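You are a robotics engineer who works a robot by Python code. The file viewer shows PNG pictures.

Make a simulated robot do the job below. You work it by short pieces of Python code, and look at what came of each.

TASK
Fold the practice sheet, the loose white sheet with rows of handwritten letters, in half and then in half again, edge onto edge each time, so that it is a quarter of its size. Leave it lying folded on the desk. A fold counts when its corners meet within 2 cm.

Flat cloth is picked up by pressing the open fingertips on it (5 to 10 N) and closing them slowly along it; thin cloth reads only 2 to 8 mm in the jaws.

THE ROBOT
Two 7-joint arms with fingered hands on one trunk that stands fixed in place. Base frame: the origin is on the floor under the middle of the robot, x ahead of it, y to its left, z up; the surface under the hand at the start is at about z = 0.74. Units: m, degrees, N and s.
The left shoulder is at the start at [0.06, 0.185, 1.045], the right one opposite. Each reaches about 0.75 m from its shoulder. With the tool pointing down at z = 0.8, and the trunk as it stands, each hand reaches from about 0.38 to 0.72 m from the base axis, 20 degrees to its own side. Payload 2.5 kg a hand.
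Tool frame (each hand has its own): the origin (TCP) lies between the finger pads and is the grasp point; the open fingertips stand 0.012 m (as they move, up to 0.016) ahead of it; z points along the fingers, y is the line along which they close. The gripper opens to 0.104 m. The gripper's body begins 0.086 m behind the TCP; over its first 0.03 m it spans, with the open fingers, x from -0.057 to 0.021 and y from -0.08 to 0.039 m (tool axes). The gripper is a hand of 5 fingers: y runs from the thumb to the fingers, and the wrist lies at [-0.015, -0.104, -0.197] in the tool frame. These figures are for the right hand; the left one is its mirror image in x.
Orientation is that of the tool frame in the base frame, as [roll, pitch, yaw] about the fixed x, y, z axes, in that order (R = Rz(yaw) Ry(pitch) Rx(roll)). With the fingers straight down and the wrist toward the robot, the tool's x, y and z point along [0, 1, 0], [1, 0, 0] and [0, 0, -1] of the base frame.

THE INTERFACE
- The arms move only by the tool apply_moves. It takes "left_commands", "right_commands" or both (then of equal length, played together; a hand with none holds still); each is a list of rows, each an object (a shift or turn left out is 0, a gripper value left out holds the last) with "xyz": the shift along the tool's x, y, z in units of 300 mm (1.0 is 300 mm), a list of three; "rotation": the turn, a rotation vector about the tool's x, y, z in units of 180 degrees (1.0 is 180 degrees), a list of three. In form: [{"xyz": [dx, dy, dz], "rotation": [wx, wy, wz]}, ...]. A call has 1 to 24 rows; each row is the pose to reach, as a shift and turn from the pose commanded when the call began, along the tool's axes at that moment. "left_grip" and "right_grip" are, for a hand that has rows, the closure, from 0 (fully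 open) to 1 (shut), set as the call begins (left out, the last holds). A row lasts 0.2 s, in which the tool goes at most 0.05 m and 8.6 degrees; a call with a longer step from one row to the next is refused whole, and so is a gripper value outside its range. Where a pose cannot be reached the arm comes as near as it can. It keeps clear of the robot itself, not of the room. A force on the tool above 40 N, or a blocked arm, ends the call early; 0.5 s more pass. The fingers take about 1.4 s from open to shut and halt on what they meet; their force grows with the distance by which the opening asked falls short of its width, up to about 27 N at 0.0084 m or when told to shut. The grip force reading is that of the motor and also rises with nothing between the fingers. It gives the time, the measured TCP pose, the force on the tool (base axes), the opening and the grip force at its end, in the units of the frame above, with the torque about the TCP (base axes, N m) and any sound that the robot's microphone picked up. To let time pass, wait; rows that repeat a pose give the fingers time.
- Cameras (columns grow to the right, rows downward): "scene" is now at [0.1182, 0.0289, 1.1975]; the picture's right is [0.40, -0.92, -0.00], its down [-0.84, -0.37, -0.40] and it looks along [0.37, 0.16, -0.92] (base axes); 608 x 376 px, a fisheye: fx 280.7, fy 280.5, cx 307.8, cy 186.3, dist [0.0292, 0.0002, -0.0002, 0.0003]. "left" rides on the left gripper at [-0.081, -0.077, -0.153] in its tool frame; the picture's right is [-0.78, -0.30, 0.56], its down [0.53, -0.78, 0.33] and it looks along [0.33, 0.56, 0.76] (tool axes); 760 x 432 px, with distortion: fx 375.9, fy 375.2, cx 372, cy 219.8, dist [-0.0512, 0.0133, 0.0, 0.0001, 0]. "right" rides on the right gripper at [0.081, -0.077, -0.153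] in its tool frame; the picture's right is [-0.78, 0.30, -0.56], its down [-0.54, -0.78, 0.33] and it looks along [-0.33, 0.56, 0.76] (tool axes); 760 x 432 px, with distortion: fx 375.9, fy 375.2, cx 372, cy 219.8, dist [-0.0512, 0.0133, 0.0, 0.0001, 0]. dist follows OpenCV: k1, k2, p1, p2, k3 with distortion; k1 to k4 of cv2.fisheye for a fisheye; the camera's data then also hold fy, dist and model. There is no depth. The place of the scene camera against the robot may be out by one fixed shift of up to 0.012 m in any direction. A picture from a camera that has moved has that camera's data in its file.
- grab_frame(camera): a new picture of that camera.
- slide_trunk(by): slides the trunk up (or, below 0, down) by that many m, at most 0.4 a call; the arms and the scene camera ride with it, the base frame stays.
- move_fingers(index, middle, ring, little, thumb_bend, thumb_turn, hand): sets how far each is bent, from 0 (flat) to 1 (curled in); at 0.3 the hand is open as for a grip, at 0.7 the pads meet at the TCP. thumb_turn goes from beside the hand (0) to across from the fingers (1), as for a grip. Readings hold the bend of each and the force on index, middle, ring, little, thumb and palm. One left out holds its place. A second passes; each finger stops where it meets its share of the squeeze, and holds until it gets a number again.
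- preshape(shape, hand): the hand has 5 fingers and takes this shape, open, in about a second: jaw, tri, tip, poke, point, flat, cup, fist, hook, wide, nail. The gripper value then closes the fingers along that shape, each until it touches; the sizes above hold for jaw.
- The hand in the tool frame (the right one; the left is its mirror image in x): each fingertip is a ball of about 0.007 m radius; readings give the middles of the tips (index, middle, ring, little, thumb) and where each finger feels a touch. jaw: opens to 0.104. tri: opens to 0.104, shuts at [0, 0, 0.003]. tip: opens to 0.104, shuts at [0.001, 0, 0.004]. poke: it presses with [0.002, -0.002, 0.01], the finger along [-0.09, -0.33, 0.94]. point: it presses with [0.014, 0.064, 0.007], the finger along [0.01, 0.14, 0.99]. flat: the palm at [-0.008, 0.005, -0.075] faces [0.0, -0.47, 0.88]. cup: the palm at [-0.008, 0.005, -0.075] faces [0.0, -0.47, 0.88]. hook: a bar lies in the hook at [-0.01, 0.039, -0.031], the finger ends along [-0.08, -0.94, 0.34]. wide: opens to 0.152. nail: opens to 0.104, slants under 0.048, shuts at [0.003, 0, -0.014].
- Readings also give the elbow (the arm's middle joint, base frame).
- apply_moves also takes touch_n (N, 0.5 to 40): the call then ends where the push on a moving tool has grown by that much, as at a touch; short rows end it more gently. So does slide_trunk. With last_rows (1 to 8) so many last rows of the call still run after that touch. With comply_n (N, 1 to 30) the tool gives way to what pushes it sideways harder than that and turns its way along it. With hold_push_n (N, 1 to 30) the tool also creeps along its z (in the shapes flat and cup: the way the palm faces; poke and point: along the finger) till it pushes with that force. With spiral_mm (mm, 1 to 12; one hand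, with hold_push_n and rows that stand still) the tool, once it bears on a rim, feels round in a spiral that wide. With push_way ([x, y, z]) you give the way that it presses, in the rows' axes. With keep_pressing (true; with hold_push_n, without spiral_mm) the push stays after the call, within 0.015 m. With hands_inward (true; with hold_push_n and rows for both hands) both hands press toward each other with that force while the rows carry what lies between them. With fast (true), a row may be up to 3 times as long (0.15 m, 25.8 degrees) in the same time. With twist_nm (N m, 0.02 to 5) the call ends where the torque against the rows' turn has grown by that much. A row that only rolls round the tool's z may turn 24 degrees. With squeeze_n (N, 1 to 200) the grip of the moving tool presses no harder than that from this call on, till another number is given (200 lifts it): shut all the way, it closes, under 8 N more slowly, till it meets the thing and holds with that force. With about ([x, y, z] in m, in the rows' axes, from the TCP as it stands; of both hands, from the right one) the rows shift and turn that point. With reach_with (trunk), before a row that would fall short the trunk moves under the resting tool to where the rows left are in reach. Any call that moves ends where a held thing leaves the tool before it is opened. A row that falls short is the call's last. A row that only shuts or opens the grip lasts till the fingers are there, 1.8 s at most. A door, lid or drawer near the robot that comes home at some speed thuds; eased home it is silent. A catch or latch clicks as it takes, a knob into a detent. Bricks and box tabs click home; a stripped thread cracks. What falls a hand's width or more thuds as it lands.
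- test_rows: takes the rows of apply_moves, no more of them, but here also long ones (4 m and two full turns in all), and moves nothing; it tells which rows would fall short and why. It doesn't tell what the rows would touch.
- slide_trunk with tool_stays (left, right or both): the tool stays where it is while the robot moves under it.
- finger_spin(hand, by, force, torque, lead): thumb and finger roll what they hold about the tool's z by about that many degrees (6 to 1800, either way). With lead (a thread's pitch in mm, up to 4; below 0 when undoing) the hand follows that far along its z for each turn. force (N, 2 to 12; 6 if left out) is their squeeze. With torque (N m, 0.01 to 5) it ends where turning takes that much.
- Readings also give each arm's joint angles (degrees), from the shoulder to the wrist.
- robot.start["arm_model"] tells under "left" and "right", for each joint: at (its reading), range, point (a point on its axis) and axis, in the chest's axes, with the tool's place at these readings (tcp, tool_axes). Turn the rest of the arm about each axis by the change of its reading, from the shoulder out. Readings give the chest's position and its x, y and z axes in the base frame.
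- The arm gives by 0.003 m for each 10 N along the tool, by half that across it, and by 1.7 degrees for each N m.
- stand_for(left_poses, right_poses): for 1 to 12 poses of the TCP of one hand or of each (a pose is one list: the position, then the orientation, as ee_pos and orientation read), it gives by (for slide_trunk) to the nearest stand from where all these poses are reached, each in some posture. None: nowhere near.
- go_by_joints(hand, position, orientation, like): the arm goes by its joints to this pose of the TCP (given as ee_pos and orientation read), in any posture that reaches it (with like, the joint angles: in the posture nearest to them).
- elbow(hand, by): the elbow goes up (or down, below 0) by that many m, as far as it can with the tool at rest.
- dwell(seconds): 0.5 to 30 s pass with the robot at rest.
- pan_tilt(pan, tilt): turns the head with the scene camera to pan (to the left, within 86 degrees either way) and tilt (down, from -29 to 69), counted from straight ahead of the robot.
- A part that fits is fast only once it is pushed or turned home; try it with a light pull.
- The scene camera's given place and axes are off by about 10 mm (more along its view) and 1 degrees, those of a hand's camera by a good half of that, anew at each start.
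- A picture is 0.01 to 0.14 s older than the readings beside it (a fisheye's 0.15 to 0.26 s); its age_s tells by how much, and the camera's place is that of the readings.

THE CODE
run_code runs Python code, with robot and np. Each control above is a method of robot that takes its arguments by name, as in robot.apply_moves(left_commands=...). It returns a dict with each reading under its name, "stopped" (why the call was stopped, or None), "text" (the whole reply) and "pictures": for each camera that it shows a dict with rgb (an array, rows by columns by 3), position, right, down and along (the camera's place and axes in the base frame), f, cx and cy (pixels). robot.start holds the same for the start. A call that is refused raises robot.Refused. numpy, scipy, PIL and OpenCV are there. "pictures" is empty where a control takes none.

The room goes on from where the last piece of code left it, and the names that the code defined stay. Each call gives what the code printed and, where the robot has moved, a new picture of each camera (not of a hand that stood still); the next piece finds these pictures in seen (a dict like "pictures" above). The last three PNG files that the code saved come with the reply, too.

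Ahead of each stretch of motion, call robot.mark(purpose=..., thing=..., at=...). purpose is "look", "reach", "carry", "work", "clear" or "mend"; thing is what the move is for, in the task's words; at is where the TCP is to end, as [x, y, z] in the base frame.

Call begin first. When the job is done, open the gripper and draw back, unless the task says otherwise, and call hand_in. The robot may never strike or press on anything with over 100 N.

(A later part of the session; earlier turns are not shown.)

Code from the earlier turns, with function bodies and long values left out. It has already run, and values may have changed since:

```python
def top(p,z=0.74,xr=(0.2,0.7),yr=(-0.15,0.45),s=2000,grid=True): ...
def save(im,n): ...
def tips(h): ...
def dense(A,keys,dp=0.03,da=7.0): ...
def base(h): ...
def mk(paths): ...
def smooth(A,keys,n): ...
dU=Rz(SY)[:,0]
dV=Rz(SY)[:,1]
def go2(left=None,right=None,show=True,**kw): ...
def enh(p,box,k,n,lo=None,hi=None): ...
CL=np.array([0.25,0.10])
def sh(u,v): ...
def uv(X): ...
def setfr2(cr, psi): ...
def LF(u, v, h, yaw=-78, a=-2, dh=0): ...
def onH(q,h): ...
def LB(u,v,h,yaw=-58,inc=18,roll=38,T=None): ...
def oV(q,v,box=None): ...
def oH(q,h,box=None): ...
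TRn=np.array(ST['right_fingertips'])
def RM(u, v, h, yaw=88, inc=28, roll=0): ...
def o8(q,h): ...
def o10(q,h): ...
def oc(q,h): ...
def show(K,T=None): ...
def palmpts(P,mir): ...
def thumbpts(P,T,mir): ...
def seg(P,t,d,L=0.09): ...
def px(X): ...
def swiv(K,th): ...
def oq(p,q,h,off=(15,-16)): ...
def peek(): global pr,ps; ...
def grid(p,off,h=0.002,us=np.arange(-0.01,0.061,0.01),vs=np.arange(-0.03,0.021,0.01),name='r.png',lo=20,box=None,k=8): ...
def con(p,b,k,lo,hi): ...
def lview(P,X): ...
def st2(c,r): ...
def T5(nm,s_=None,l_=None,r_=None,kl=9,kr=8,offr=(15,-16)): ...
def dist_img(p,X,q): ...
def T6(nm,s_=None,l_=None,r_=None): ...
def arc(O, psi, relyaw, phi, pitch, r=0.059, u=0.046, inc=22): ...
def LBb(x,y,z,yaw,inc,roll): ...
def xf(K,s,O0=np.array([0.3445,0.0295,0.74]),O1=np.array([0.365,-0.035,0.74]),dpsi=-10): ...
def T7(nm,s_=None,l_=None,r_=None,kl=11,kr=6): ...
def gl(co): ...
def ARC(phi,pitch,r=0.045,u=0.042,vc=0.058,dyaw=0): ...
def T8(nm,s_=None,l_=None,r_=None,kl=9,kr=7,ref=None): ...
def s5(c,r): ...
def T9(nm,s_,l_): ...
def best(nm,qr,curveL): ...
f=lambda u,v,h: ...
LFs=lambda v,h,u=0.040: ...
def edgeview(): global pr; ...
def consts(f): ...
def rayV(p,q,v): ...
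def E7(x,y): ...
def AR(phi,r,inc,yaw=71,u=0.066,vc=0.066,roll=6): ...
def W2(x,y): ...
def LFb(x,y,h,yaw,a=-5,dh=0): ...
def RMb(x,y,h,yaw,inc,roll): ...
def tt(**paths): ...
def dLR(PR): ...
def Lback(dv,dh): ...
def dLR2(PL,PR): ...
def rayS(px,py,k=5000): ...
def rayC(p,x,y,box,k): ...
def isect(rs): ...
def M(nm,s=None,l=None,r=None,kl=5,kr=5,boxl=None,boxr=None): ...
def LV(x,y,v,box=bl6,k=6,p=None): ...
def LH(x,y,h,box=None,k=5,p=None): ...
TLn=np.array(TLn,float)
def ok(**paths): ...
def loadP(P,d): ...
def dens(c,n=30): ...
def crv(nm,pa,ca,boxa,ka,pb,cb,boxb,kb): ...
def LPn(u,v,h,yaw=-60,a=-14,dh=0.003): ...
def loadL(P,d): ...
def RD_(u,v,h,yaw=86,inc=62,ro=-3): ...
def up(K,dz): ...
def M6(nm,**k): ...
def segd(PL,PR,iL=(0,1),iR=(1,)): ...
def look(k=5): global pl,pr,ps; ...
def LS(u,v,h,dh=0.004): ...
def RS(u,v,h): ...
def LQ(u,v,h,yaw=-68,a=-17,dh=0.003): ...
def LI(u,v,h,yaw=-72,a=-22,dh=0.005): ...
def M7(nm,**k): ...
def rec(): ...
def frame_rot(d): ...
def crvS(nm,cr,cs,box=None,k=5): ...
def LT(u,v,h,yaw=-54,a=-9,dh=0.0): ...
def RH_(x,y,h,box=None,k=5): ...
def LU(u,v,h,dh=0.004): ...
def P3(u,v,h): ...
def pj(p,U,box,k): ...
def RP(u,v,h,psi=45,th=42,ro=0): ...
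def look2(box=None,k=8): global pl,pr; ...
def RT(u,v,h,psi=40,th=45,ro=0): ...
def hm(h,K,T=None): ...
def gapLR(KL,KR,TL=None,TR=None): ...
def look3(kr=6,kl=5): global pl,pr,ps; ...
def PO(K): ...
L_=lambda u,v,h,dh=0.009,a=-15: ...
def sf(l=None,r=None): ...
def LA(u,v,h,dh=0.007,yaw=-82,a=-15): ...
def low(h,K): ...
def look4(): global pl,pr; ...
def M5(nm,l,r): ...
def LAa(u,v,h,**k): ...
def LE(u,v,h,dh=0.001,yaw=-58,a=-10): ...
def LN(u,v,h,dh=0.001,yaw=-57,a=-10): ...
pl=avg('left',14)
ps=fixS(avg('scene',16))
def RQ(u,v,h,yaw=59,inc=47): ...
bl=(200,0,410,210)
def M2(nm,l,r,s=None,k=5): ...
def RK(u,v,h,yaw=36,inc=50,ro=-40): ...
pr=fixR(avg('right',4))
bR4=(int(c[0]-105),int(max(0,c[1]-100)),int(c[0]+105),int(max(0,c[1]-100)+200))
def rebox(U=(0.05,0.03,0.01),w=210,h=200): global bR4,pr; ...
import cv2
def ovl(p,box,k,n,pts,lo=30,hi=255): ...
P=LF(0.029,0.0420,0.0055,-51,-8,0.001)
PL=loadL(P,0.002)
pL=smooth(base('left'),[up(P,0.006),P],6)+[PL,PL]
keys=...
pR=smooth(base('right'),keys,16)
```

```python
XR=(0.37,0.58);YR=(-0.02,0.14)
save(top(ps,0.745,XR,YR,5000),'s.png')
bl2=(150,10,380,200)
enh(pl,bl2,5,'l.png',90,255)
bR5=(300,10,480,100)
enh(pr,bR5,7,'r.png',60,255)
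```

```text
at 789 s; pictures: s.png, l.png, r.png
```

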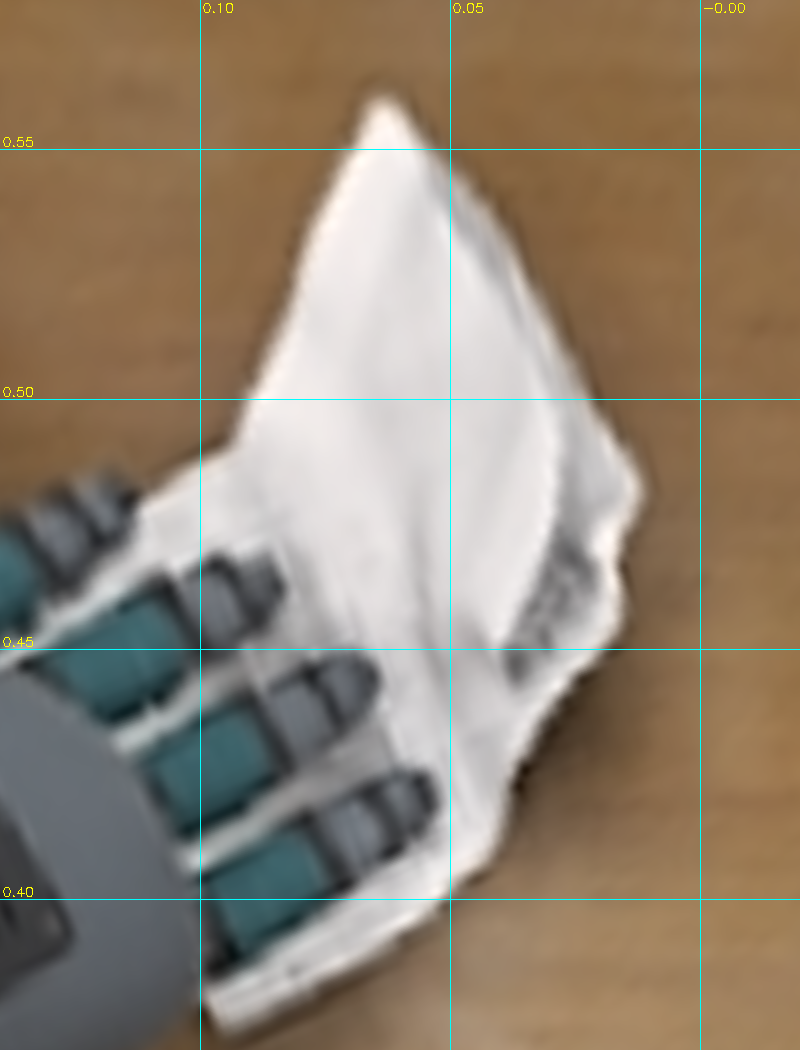

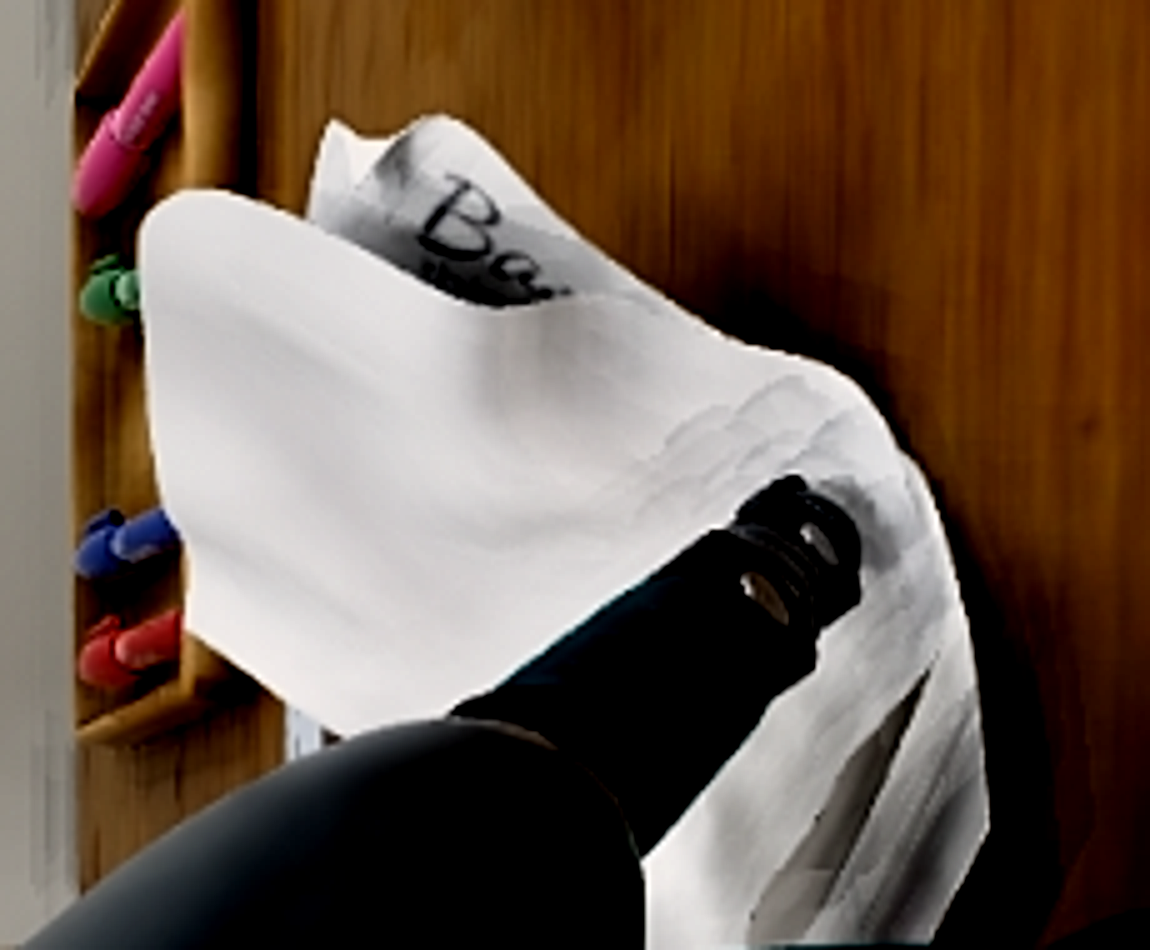

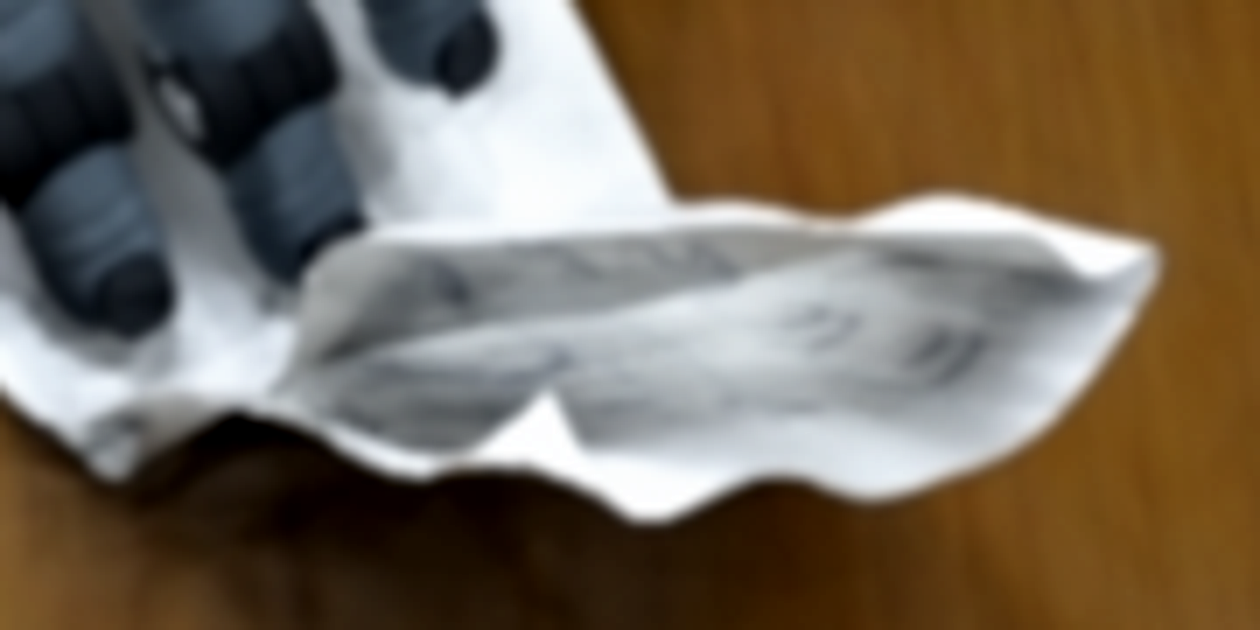

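```python
def MM(nm,s=None,l=None,r=None): return M(nm,s=s,l=l,r=r,kl=5,kr=7,boxl=bl2,boxr=bR5)
CLp_=MM('CL',s=(383,92),l=(183,632),r=(1160,250))
MM('LL tip',l=(357,187),r=(548,390)); MM('LL tip',s=(592,545),l=(357,187),r=(548,390))
MM('V1',s=(622,625),l=(440,115),r=(420,480)); MM('V2',s=(642,490),l=(335,120),r=(650,522))
MM('near kink',s=(492,865),l=(905,455),r=(118,482))
MM('far kink',s=(232,447))if 0 else None
UL_l=[(860,385),(800,355),(740,343),(660,305),(590,297),(510,308),(460,297),(380,255),(300,215),(250,197),(200,190),(160,202),(140,240),(146,340),(160,480),(185,545),(183,632)]
UL_r=[(100,430),(150,398),(210,398),(270,392),(292,345),(305,280),(335,243),(380,240),(500,240),(620,240),(720,225),(850,228),(960,232),(1040,235),(1090,278),(1160,250)]
crv('UL l-r',pl,UL_l,bl2,5,pr,UL_r,bR5,7)
UL_s=[(492,865),(505,790),(522,720),(508,680),(500,650),(525,580),(552,510),(560,450),(550,390),(520,320),(480,260),(440,190),(383,92)]
RB=[rayS(*q) for q in dens(UL_s)]
for q in UL_l:
    ra=rayC(pl,*q,bl2,5); res=[isect([ra,rb]) for rb in RB]; i=int(np.argmin([e[0] for X,e in res])); print(q,(np.ravel(uv(res[i][0]))*1000).round().tolist(),round(res[i][1][0]*1000,1))
```

```text
CL [0.1138, -0.0033, 0.0558] [0.003, 0.0007, 0.0032]
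LL tip [0.0292, -0.0019, 0.0528] [0.001, 0.001]
LL tip [0.027, -0.0008, 0.0524] [0.0032, 0.0003, 0.003]
V1 [0.016, -0.002, 0.0456] [0.0034, 0.001, 0.0027]
V2 [0.0311, -0.0141, 0.0523] [0.0031, 0.0004, 0.0029]
near kink [0.0218, 0.0262, -0.0065] [0.0069, 0.0011, 0.0061]
UL l-r [[0.0178, 0.0252, 0.005, 0.0031], [0.0154, 0.0233, 0.0113, 0.0011], [0.0157, 0.022, 0.0172, 0.0], [0.0164, 0.0183, 0.0256, 0.0], [0.0211, 0.0144, 0.0311, 0.0], [0.0216, 0.0181, 0.0404, 0.0], [0.0212, 0.0184, 0.0458, 0.0], [0.0216, 0.0146, 0.0534, 0.0], [0.0234, 0.0095, 0.0603, 0.0], [0.0254, 0.0064, 0.0644, 0.0], [0.029, 0.0031, 0.0683, 0.0], [0.0336, 0.0012, 0.0712, 0.0], [0.0403, 0.0002, 0.072, 0.0], [0.0557, -0.0004, 0.0691, 0.0], [0.0802, -0.001, 0.0638, 0.0], [0.0906, 0.0004, 0.0593, 0.0], [0.1152, -0.0036, 0.0552, 0.0]]
(860, 385) [14.0, 26.0, 4.0] 0.0
(800, 355) [10.0, 27.0, 13.0] 0.0
(740, 343) [15.0, 23.0, 18.0] 0.0
(660, 305) [12.0, 23.0, 28.0] 0.0
(590, 297) [15.0, 21.0, 34.0] 0.0
(510, 308) [18.0, 22.0, 42.0] 0.0
(460, 297) [17.0, 23.0, 48.0] 0.0
(380, 255) [11.0, 26.0, 57.0] 0.0
(300, 215) [9.0, 25.0, 65.0] 0.0
(250, 197) [17.0, 15.0, 67.0] 0.0
(200, 190) [25.0, 7.0, 69.0] 0.0
(160, 202) [31.0, 4.0, 72.0] 0.0
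(140, 240) [38.0, 2.0, 72.0] 0.1
(146, 340) [55.0, 0.0, 69.0] 0.0
(160, 480) [79.0, 0.0, 64.0] 0.0
(185, 545) [93.0, -1.0, 59.0] 0.1
(183, 632) [111.0, -1.0, 56.0] 0.9
at 789 s; pictures: none, as the robot has not moved
```

```python
crvS('flap far',[(1160,250),(1050,218),(950,195),(900,205),(850,220),(790,212),(730,203),(675,205)],[(383,92),(350,150),(320,215),(300,270),(285,320),(255,385),(232,447),(180,475)],bR5,7)
crvS('base far',[(672,203),(640,130),(605,65),(572,0)],[(255,385),(232,447),(180,475),(135,503),(80,535)],bR5,7)
MM('LR',s=(228,1032),l=(988,828))
LL_r=[(118,482),(170,445),(235,412),(300,425),(360,465),(420,480),(500,468),(580,485),(650,522),(720,497),(780,478),(880,500),(970,475),(1050,425),(1160,255)]
crvS('LL',LL_r,[(492,865),(510,790),(535,730),(580,675),(622,625),(620,560),(642,490),(600,410),(560,335),(510,240),(440,160),(383,92)],bR5,7)
for q in [(0.101,0.038,0.011),(0.101,0.05,0.011),(0.095,0.11,0.012),(0.095,0.122,0.012)]:
    print(q,pj(ps,q,(0,0,608,376),1),pj(pl,q,(0,0,760,432),1))
im=ps['rgb'][85:165,305:395]
save(cv2.resize(im,None,fx=12,fy=12,interpolation=cv2.INTER_CUBIC),'s.png')
```

```text
flap far [[0.1118, -0.0035, 0.0575, 0.003], [0.1078, 0.0036, 0.0535, 0.0], [0.1064, 0.0124, 0.0451, 0.0], [0.1073, 0.0158, 0.0384, 0.0], [0.1084, 0.0189, 0.0311, 0.0001], [0.106, 0.0236, 0.0263, 0.0001], [0.1053, 0.0292, 0.0201, 0.0], [0.1055, 0.034, 0.0129, 0.0]]
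base far [[0.1052, 0.0343, 0.0129, 0.0001], [0.0963, 0.0391, 0.0209, 0.0], [0.0889, 0.0436, 0.027, 0.0], [0.0873, 0.0506, 0.0284, 0.0]]
LR [-0.0044, 0.0948, 0.017] [0.0001, 0.0001]
LL [[0.0189, 0.0203, 0.0071, 0.0], [0.0172, 0.0171, 0.0193, 0.0], [0.0128, 0.0115, 0.0351, 0.0], [0.0116, 0.0052, 0.0432, 0.0001], [0.0139, -0.0004, 0.0453, 0.0001], [0.0194, -0.003, 0.0452, 0.0], [0.023, -0.0061, 0.0508, 0.0], [0.027, -0.0108, 0.0544, 0.0], [0.0396, -0.0134, 0.0478, 0.0], [0.0489, -0.0131, 0.0483, 0.0001], [0.0578, -0.013, 0.0482, 0.0001], [0.0777, -0.0156, 0.0413, 0.0], [0.0962, -0.015, 0.0386, 0.0], [0.1156, -0.0116, 0.0366, 0.0], [0.1124, -0.0038, 0.0568, 0.003]]
(0.101, 0.038, 0.011) [353. 113.] [263. 181.]
(0.101, 0.05, 0.011) [347. 113.] [266. 195.]
(0.095, 0.11, 0.012) [318. 116.] [283. 275.]
(0.095, 0.122, 0.012) [312. 117.] [287. 293.]
at 789 s; pictures: s.png
```

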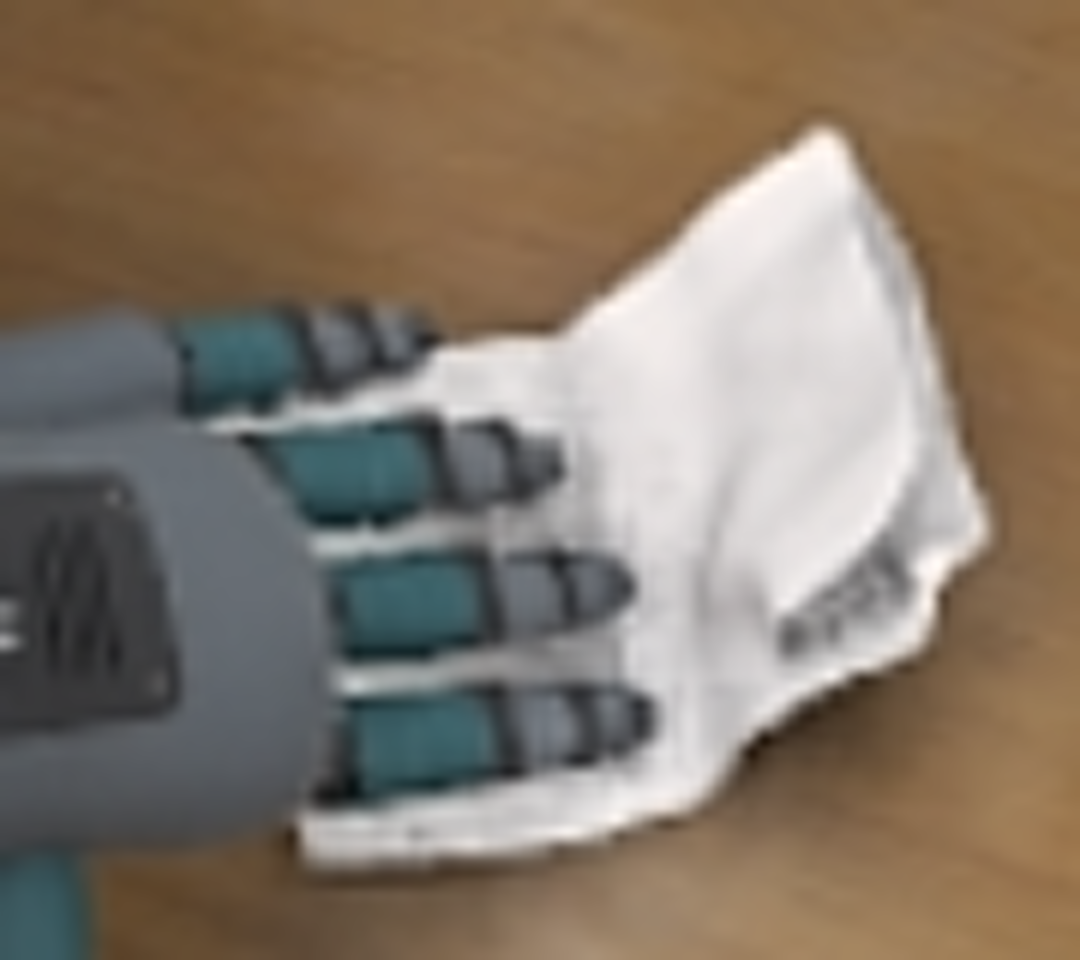

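```python
for yaw in (-46,-42,-38):
    for a in (-10,-4):
        for u in (0.03,0.045,0.056):
            P=LF(u,0.040+0.235*(u-0.029)+0.002,0.0055,yaw,a,0.001)
            pth=dense(base('left'),[up(base('left'),0.006),up(P,0.006),P],dp=0.04,da=8)
            print(yaw,a,u,np.round(uv(np.array([P[0]+P[1]@t for t in TLn[:3]]))*1000).astype(int).tolist(),tt(left=pth)[:40],'|',sf(l=[P]))
print(robot.test_rows(**mk(dict(left=dense(base('left'),[LF(0.03,0.042,0.0055,-40,-8,0.001)],dp=0.04,da=8))))['text'])
```

```text
-46 -10 0.03 [[30, 42, 5], [56, 44, 6], [71, 54, 22]] left hand would fall short: row 2, 3 (ro | by: 0.0
-46 -10 0.045 [[45, 46, 5], [71, 48, 6], [86, 57, 22]] every row is in reach | by: 0.0
-46 -10 0.056 [[56, 48, 5], [82, 50, 6], [97, 60, 22]] every row is in reach | by: 0.0
-46 -4 0.03 [[30, 42, 5], [56, 43, 6], [71, 54, 21]] left hand would fall short: row 3 (row 3 | by: 0.0
-46 -4 0.045 [[45, 46, 5], [71, 47, 6], [86, 57, 21]] every row is in reach | by: 0.0
-46 -4 0.056 [[56, 48, 5], [82, 49, 6], [97, 60, 21]] every row is in reach | by: 0.0
-42 -10 0.03 [[30, 42, 5], [56, 46, 6], [70, 57, 22]] left hand would fall short: row 2, 3, 4  | by: 0.0
-42 -10 0.045 [[45, 46, 5], [71, 49, 6], [85, 60, 22]] left hand would fall short: row 3, 4 (ro | by: 0.0
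-42 -10 0.056 [[56, 48, 5], [82, 52, 6], [96, 63, 22]] left hand would fall short: row 4 (row 4 | by: 0.0
-42 -4 0.03 [[30, 42, 5], [56, 45, 6], [70, 57, 21]] left hand would fall short: row 3, 4 (ro | by: 0.0
-42 -4 0.045 [[45, 46, 5], [71, 48, 6], [85, 60, 21]] left hand would fall short: row 4 (row 4 | by: 0.0
-42 -4 0.056 [[56, 48, 5], [82, 51, 6], [96, 63, 21]] every row is in reach | by: 0.0
-38 -10 0.03 [[30, 42, 5], [55, 48, 6], [69, 59, 22]] left hand would fall short: row 2, 3, 4  | by: 0.0
-38 -10 0.045 [[45, 46, 5], [70, 51, 6], [84, 63, 22]] left hand would fall short: row 3, 4 (ro | by: 0.0
-38 -10 0.056 [[56, 48, 5], [81, 54, 6], [95, 66, 22]] left hand would fall short: row 3, 4 (ro | by: 0.0
-38 -4 0.03 [[30, 42, 5], [55, 47, 6], [69, 59, 21]] left hand would fall short: row 2, 3, 4  | by: 0.0
-38 -4 0.045 [[45, 46, 5], [70, 50, 6], [84, 63, 21]] left hand would fall short: row 3, 4 (ro | by: 0.0
-38 -4 0.056 [[56, 48, 5], [81, 53, 6], [95, 65, 21]] left hand would fall short: row 3, 4 (ro | by: 0.0
left hand would fall short: row 1, 2 (row 1: joint 1, 2 at its end (1 is at the shoulder); short by 0.008 m and 5.0 degrees; another posture of the arm reaches the last pose; with reach_with the robot looks for a place from which the rows are in reach)
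left fingertips at the last pose, as now bent (base frame): [[0.423, 0.059, 0.747], [0.443, 0.076, 0.747], [0.449, 0.094, 0.762], [0.442, 0.117, 0.786], [0.243, 0.059, 0.775]]
at 789 s; pictures: scene
```

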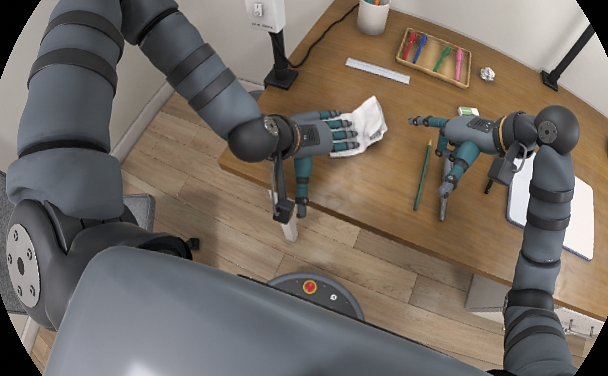

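```python
old={n:P3(*U) for n,U in dict(B=(0.015,0.026,0.005),LR=(-0.0044,0.0948,0.017),Ok=(0.102,0.038,0.009),CLc=(0.113,-0.003,0.056),tip=(0.028,-0.001,0.0525),V1=(0.016,-0.002,0.046),V2=(0.031,-0.014,0.052),UL=(0.031,0.002,0.072),ULe=(0.056,0,0.069),ULf=(0.08,-0.001,0.064),LLe=(0.049,-0.013,0.048),LLf=(0.078,-0.0156,0.042)).items()}
OLDFR=(CL.copy(),dU.copy(),dV.copy())
```

```text
at 789 s; pictures: none, as the robot has not moved
```

```python
org2=sh(0.014,0.026).copy(); setfr2(org2.tolist(),39.4)
for n,X in old.items(): print(n,(np.ravel(uv(X))*1000).round().tolist(),end='; ')
print(); print('L',(uv(tips('left'))*1000).round().tolist()); print('R',(uv(tips('right')[1])*1000).round().tolist())
way=[(0.028,-0.058,0.068),(0.028,-0.044,0.060),(0.030,-0.036,0.052),(0.030,-0.046,0.030),(0.028,-0.048,0.007),(0.0,-0.076,0.007)]
for yaw in (70,85,100,115):
    for inc in (60,70,78):
        keys=[RD_(*w,yaw,inc,-3) for w in way]
        pth=dense(base('right'),keys,dp=0.04,da=8)
        print(yaw,inc,len(pth),tt(right=pth[:24])[:70],min(gapLR(base('left'),k)[0] for k in keys),min(low('right',k) for k in keys))
```

```text
B [1.0, -0.0, 5.0]; LR [-4.0, 71.0, 17.0]; Ok [89.0, -7.0, 9.0]; CLc [91.0, -49.0, 56.0]; tip [8.0, -29.0, 52.0]; V1 [-4.0, -28.0, 46.0]; V2 [8.0, -43.0, 52.0]; UL [12.0, -27.0, 72.0]; ULe [36.0, -34.0, 69.0]; ULf [59.0, -40.0, 64.0]; LLe [26.0, -45.0, 48.0]; LLf [54.0, -54.0, 42.0]; 
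L [[18.0, 11.0, 8.0], [42.0, 6.0, 7.0], [60.0, 13.0, 22.0], [73.0, 33.0, 46.0], [-98.0, 151.0, 33.0]]
R [[10.0, -96.0, 61.0]]
70 60 8 every row is in reach 0.0389 0.037
70 70 9 every row is in reach 0.0389 0.054
70 78 10 every row is in reach 0.0388 0.066
85 60 9 every row is in reach 0.0388 0.037
85 70 10 every row is in reach 0.0388 0.054
85 78 11 every row is in reach 0.0387 0.066
100 60 11 every row is in reach 0.0387 0.037
100 70 12 every row is in reach 0.0386 0.054
100 78 12 every row is in reach 0.0385 0.066
115 60 13 every row is in reach 0.0385 0.037
115 70 13 every row is in reach 0.0384 0.054
115 78 14 every row is in reach 0.0383 0.066
at 789 s; pictures: scene
```

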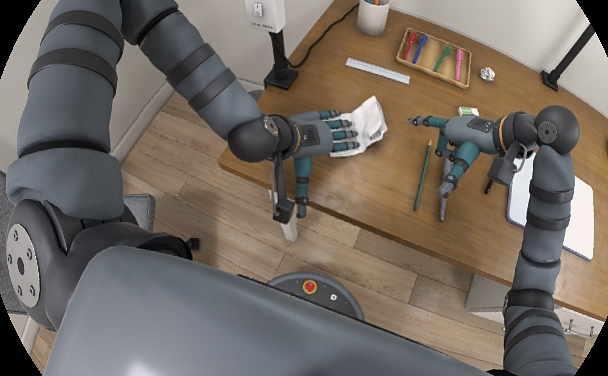

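```python
def RZ(u,v,h,yaw=90,inc=73,ro=-3): return RD_(u,v,h,yaw,inc,ro)
keys=[RD_(0.024,-0.072,0.072,80,64,-2),RZ(0.031,-0.052,0.070),RZ(0.032,-0.043,0.060)]
pR=smooth(base('right'),keys,14)
ok(right=pR)
for k in pR[::2]: show(k,[TRn[1]])
robot.mark(purpose='mend',thing='practice sheet',at=list(map(float,pR[-1][0])))
r=go2(right=pR)
rebox((0.02,-0.03,0.04),230,220)
bl=(150,10,380,220)
look3(kr=5)
```

```text
[[0.0124, -0.0931, 0.0597]]
[[0.0146, -0.0877, 0.0596]]
[[0.0174, -0.0818, 0.0611]]
[[0.0209, -0.0759, 0.0658]]
[[0.025, -0.0709, 0.0744]]
[[0.0285, -0.0646, 0.0797]]
[[0.0311, -0.0513, 0.0692]]
stopped: None t 792.2 chest [0.0037, 0.002, 1.0527]
right [0.4612, -0.0717, 0.8441] [-145.8, 0.8, -177.0] F [0.0, 0.3, 0.5] w 0.0987 g 0.1 ff [0.0, 0.0, 0.0, 0.0, 0.1, 0.0] q [76.4, 16.2, -65.3, 78.9, -106.7, 104.3, 144.4]
(300, 18, 530, 238)
R [[0.0326, -0.0433, 0.0608]] L [[0.0177, 0.011, 0.0074], [0.0421, 0.0063, 0.007]]
at 792 s; pictures: scene, right, r.png, s.png, l.png
```

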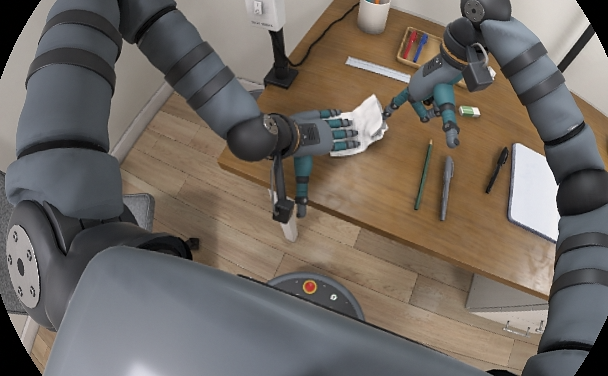

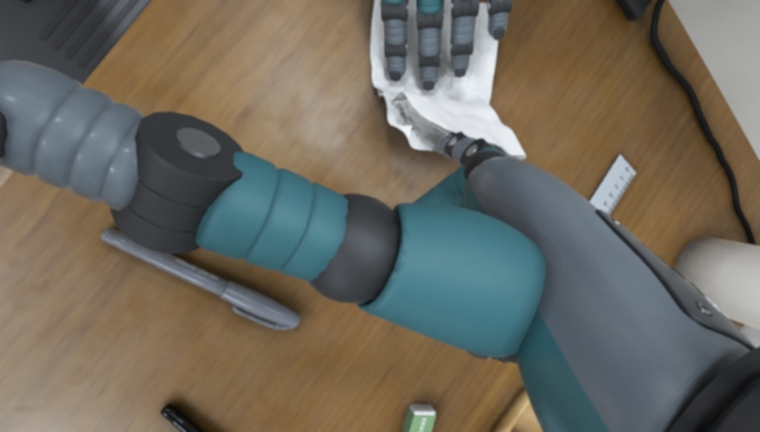

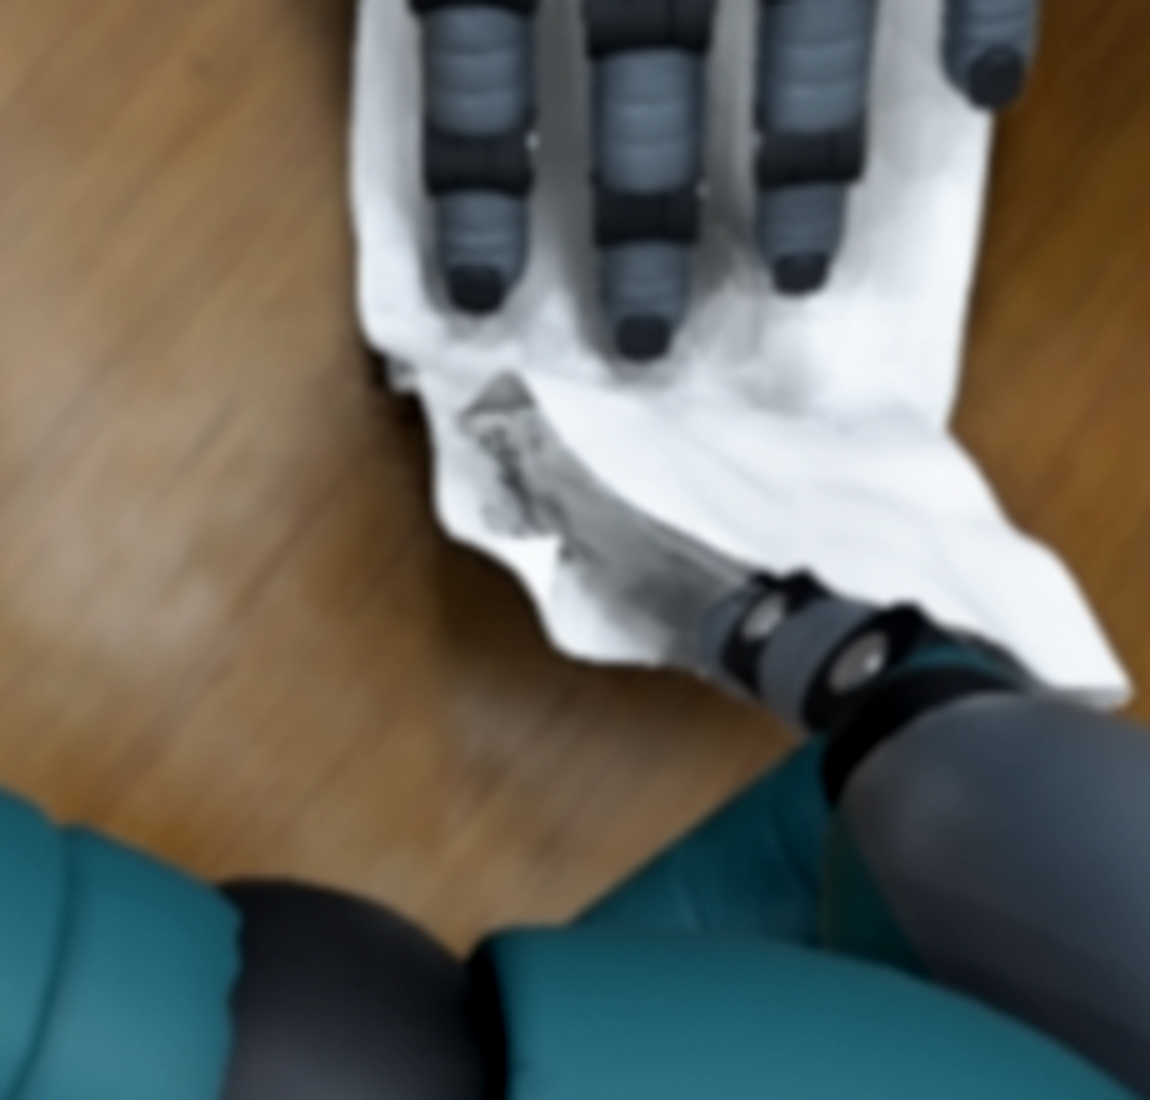

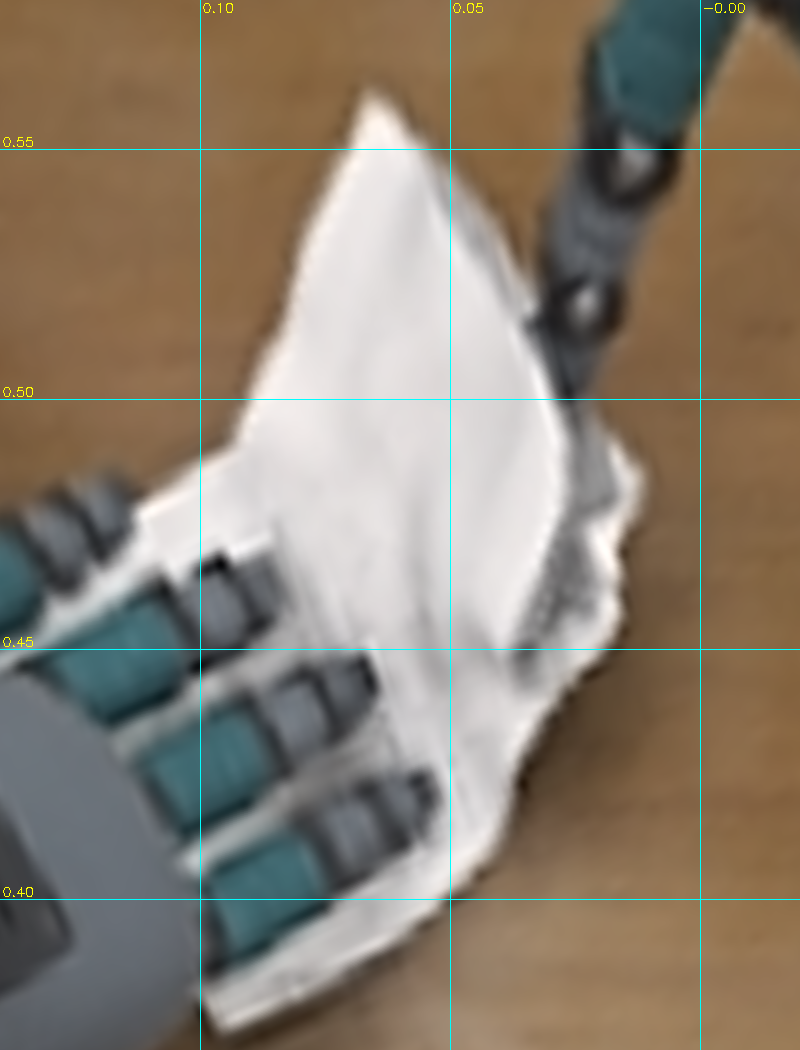

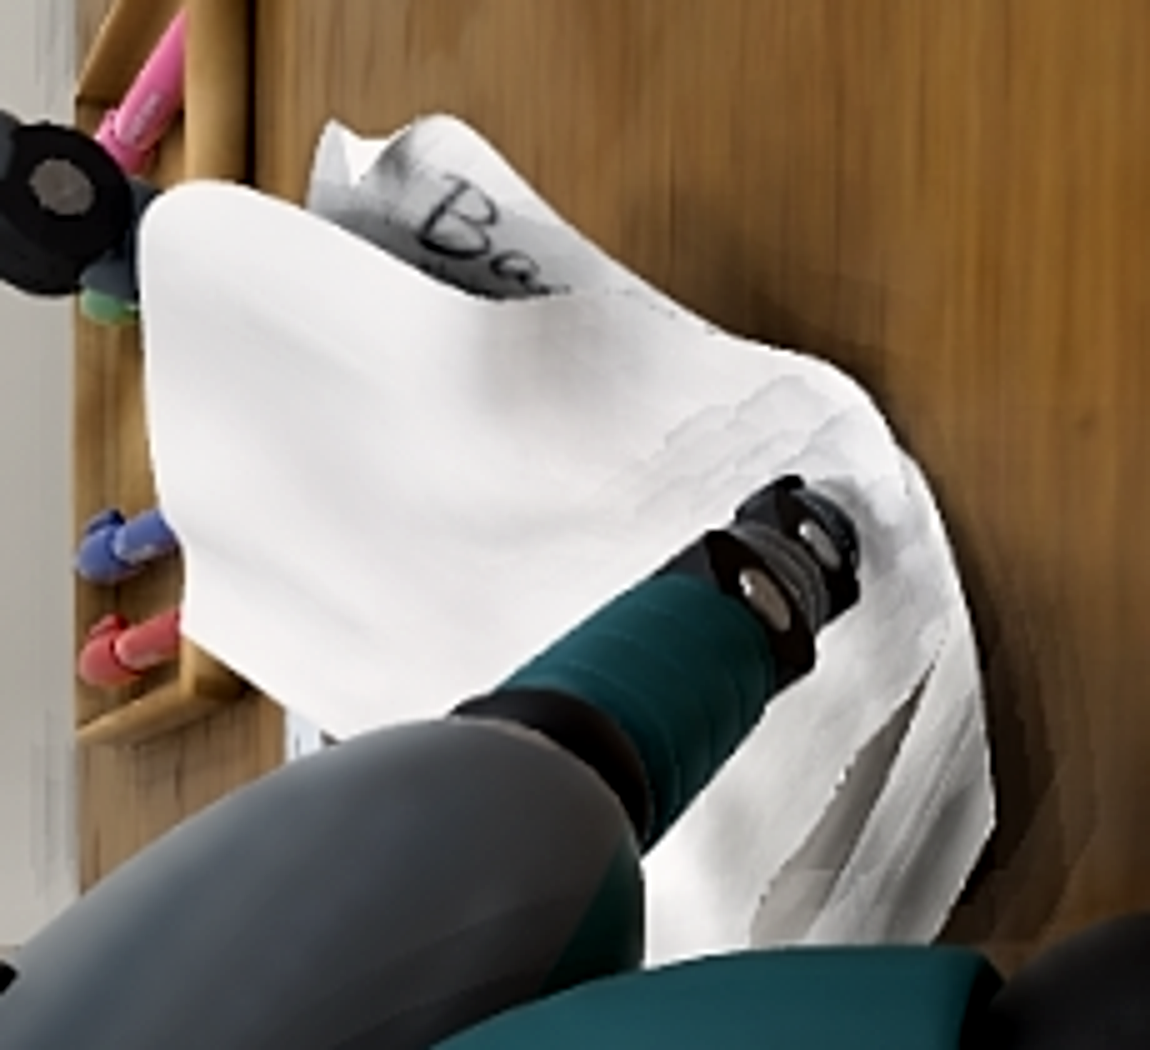

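```python
keys=[RZ(0.032,-0.038,0.051),RZ(0.031,-0.0395,0.041),RZ(0.030,-0.045,0.027),RZ(0.029,-0.048,0.015),RZ(0.029,-0.0485,0.009)]
pR=smooth(base('right'),keys,12)
ok(right=pR)
r=go2(right=pR)
rebox((0.02,-0.04,0.02),230,220)
look3(kr=5)
```

```text
stopped: None t 794.9 chest [0.0036, 0.0018, 1.0528]
right [0.4625, -0.0792, 0.7916] [-145.9, 0.6, -177.2] F [0.9, -0.4, 0.1] w 0.0987 g 0.0 ff [0.0, 0.1, 0.0, 0.0, 0.0, 0.0] q [70.8, 18.0, -68.0, 78.9, -110.3, 98.4, 142.5]
(330, 20, 560, 240)
R [[0.029, -0.05, 0.0084]] L [[0.0175, 0.011, 0.0075], [0.0426, 0.0065, 0.0082]]
at 795 s; pictures: scene, right, r.png, s.png, l.png
```

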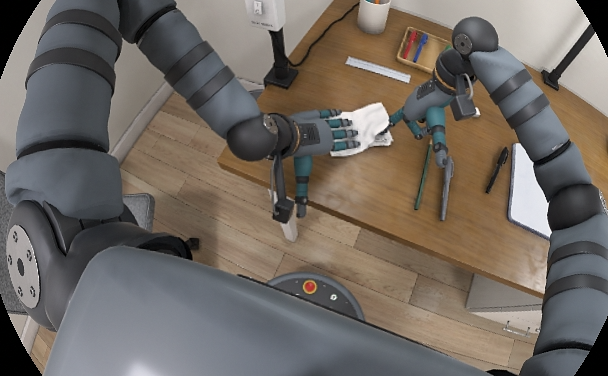

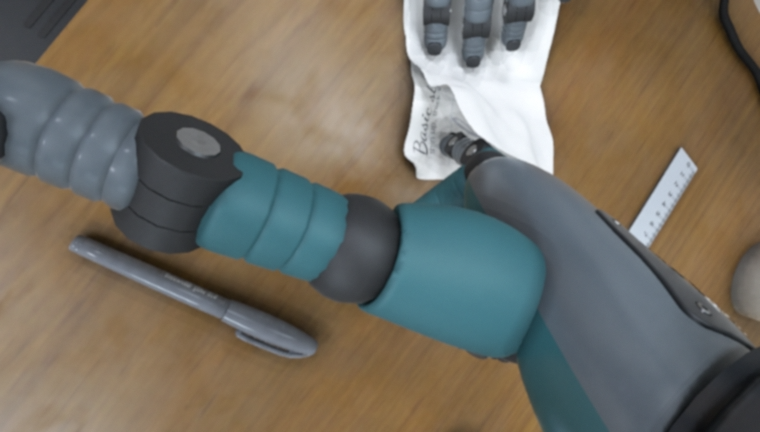

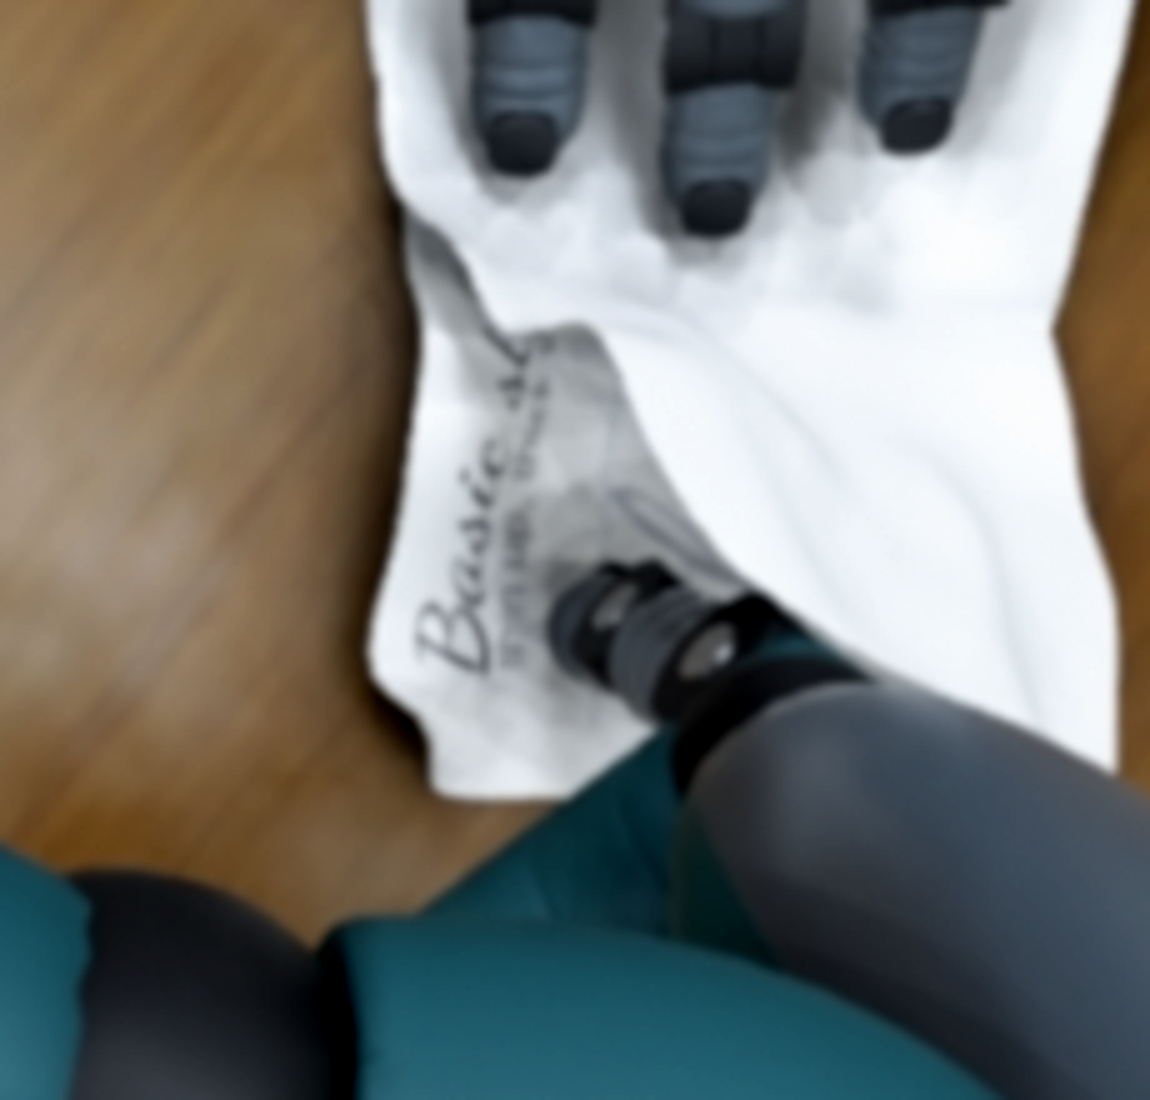

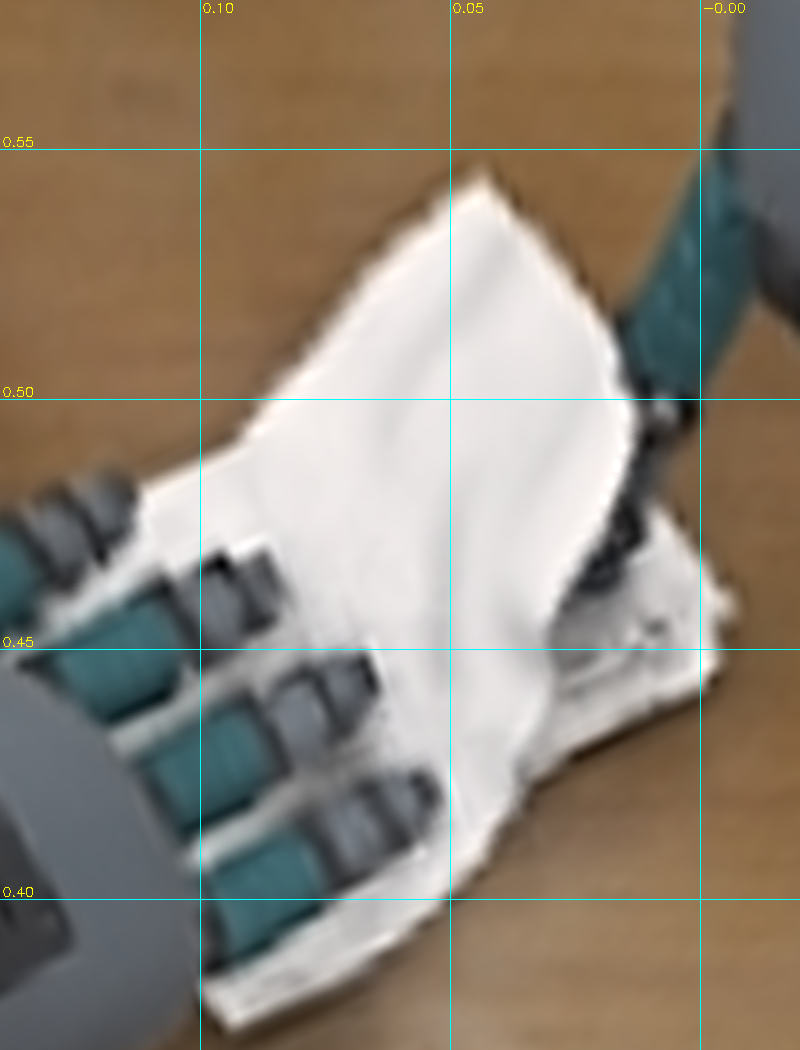

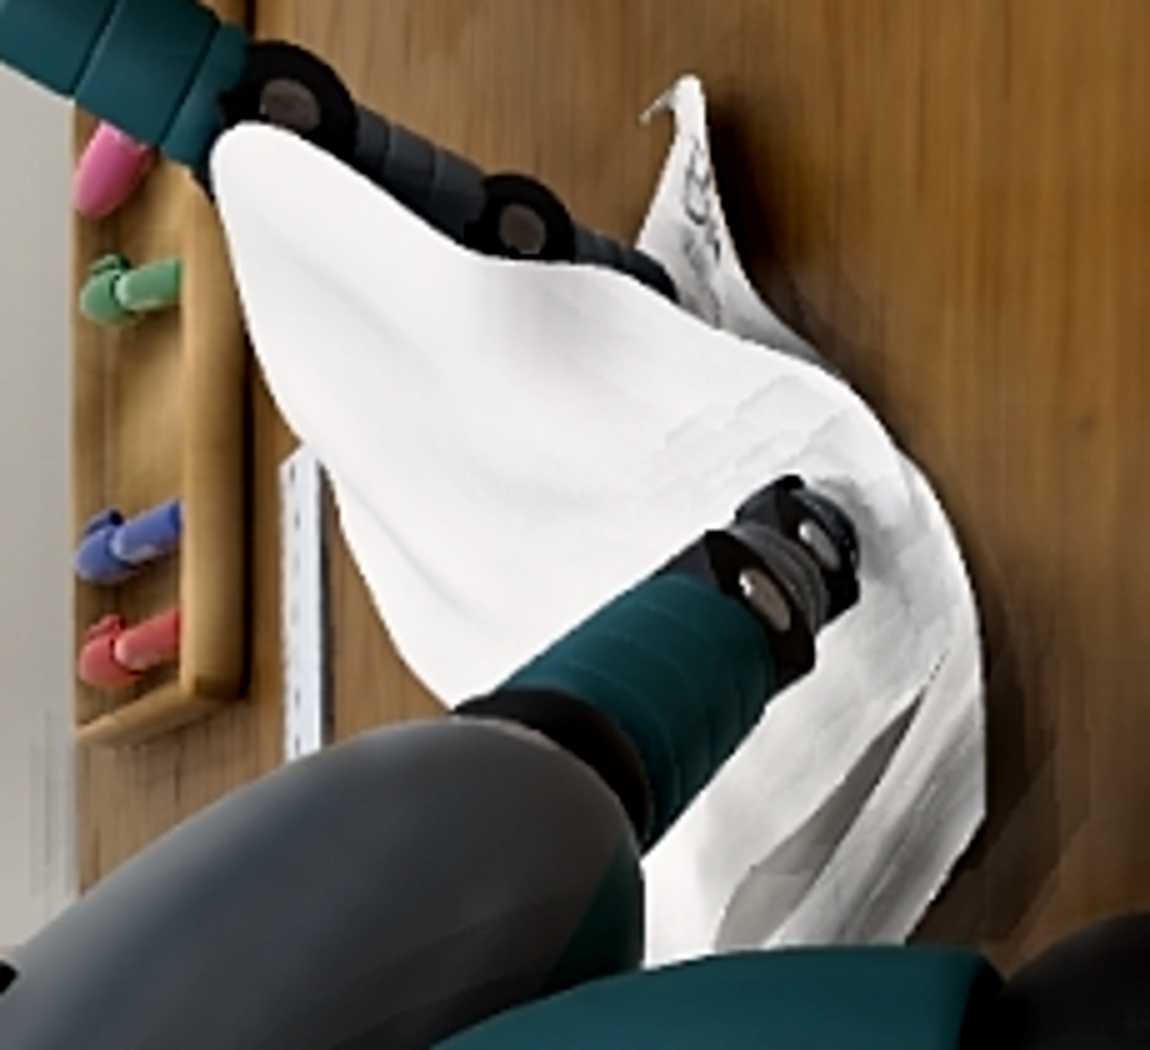

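```python
def Mx(nm,s=None,l=None,r=None): return M(nm,s=s,l=l,r=r,kl=5,kr=5,boxl=bl,boxr=bR4)
Mx('V1',s=(708,683),l=(692,75),r=(372,668)); Mx('V1',l=(692,75),r=(372,668)); Mx('V2',s=(735,605),r=(437,795))
Mx('CL',s=(483,170),l=(340,510))
Mx('O',s=(245,440),r=(1055,328))
for h in (0.008,0.012,0.016,0.02):
    o,d=rayC(pl,643,122,bl,5); X=o+d*(0.74+h-o[2])/d[2]; U=np.ravel(uv(X)); print(U.round(4),pj(pr,U,bR4,5))
for q in [(372,668),(415,715),(437,795),(560,800),(420,350),(405,215)]:
    o,d=rayC(pr,*q,bR4,5); X=o+d*(0.744-o[2])/d[2]; print(q,uv(X).round(4))
enh(pr,(390,130,460,190),14,'r.png',120,255); enh(pl,(260,10,320,80),14,'l.png',60,255)
```

```text
V1 [-0.0041, -0.0517, 0.0099] [0.004, 0.0016, 0.003]
V1 [-0.0029, -0.0538, 0.0109] [0.0007, 0.0007]
V2 [0.0118, -0.07, -0.0051] [0.0022, 0.0022]
CL [0.0807, -0.0646, 0.0341] [0.0011, 0.0011]
O [0.0919, -0.009, 0.0104] [0.0034, 0.0034]
[ 0.0117 -0.0694  0.008 ] [464. 797.]
[ 0.007  -0.0599  0.012 ] [445. 720.]
[ 0.0023 -0.0504  0.016 ] [424. 639.]
[-0.0024 -0.0409  0.02  ] [403. 553.]
(372, 668) [[ 0.0009 -0.0535  0.004 ]]
(415, 715) [[ 0.0068 -0.0593  0.004 ]]
(437, 795) [[ 0.0099 -0.0693  0.004 ]]
(560, 800) [[ 0.0273 -0.0704  0.004 ]]
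(420, 350) [[ 0.0071 -0.0156  0.004 ]]
(405, 215) [[ 0.005  -0.0001  0.004 ]]
at 795 s; pictures: r.png, l.png
```

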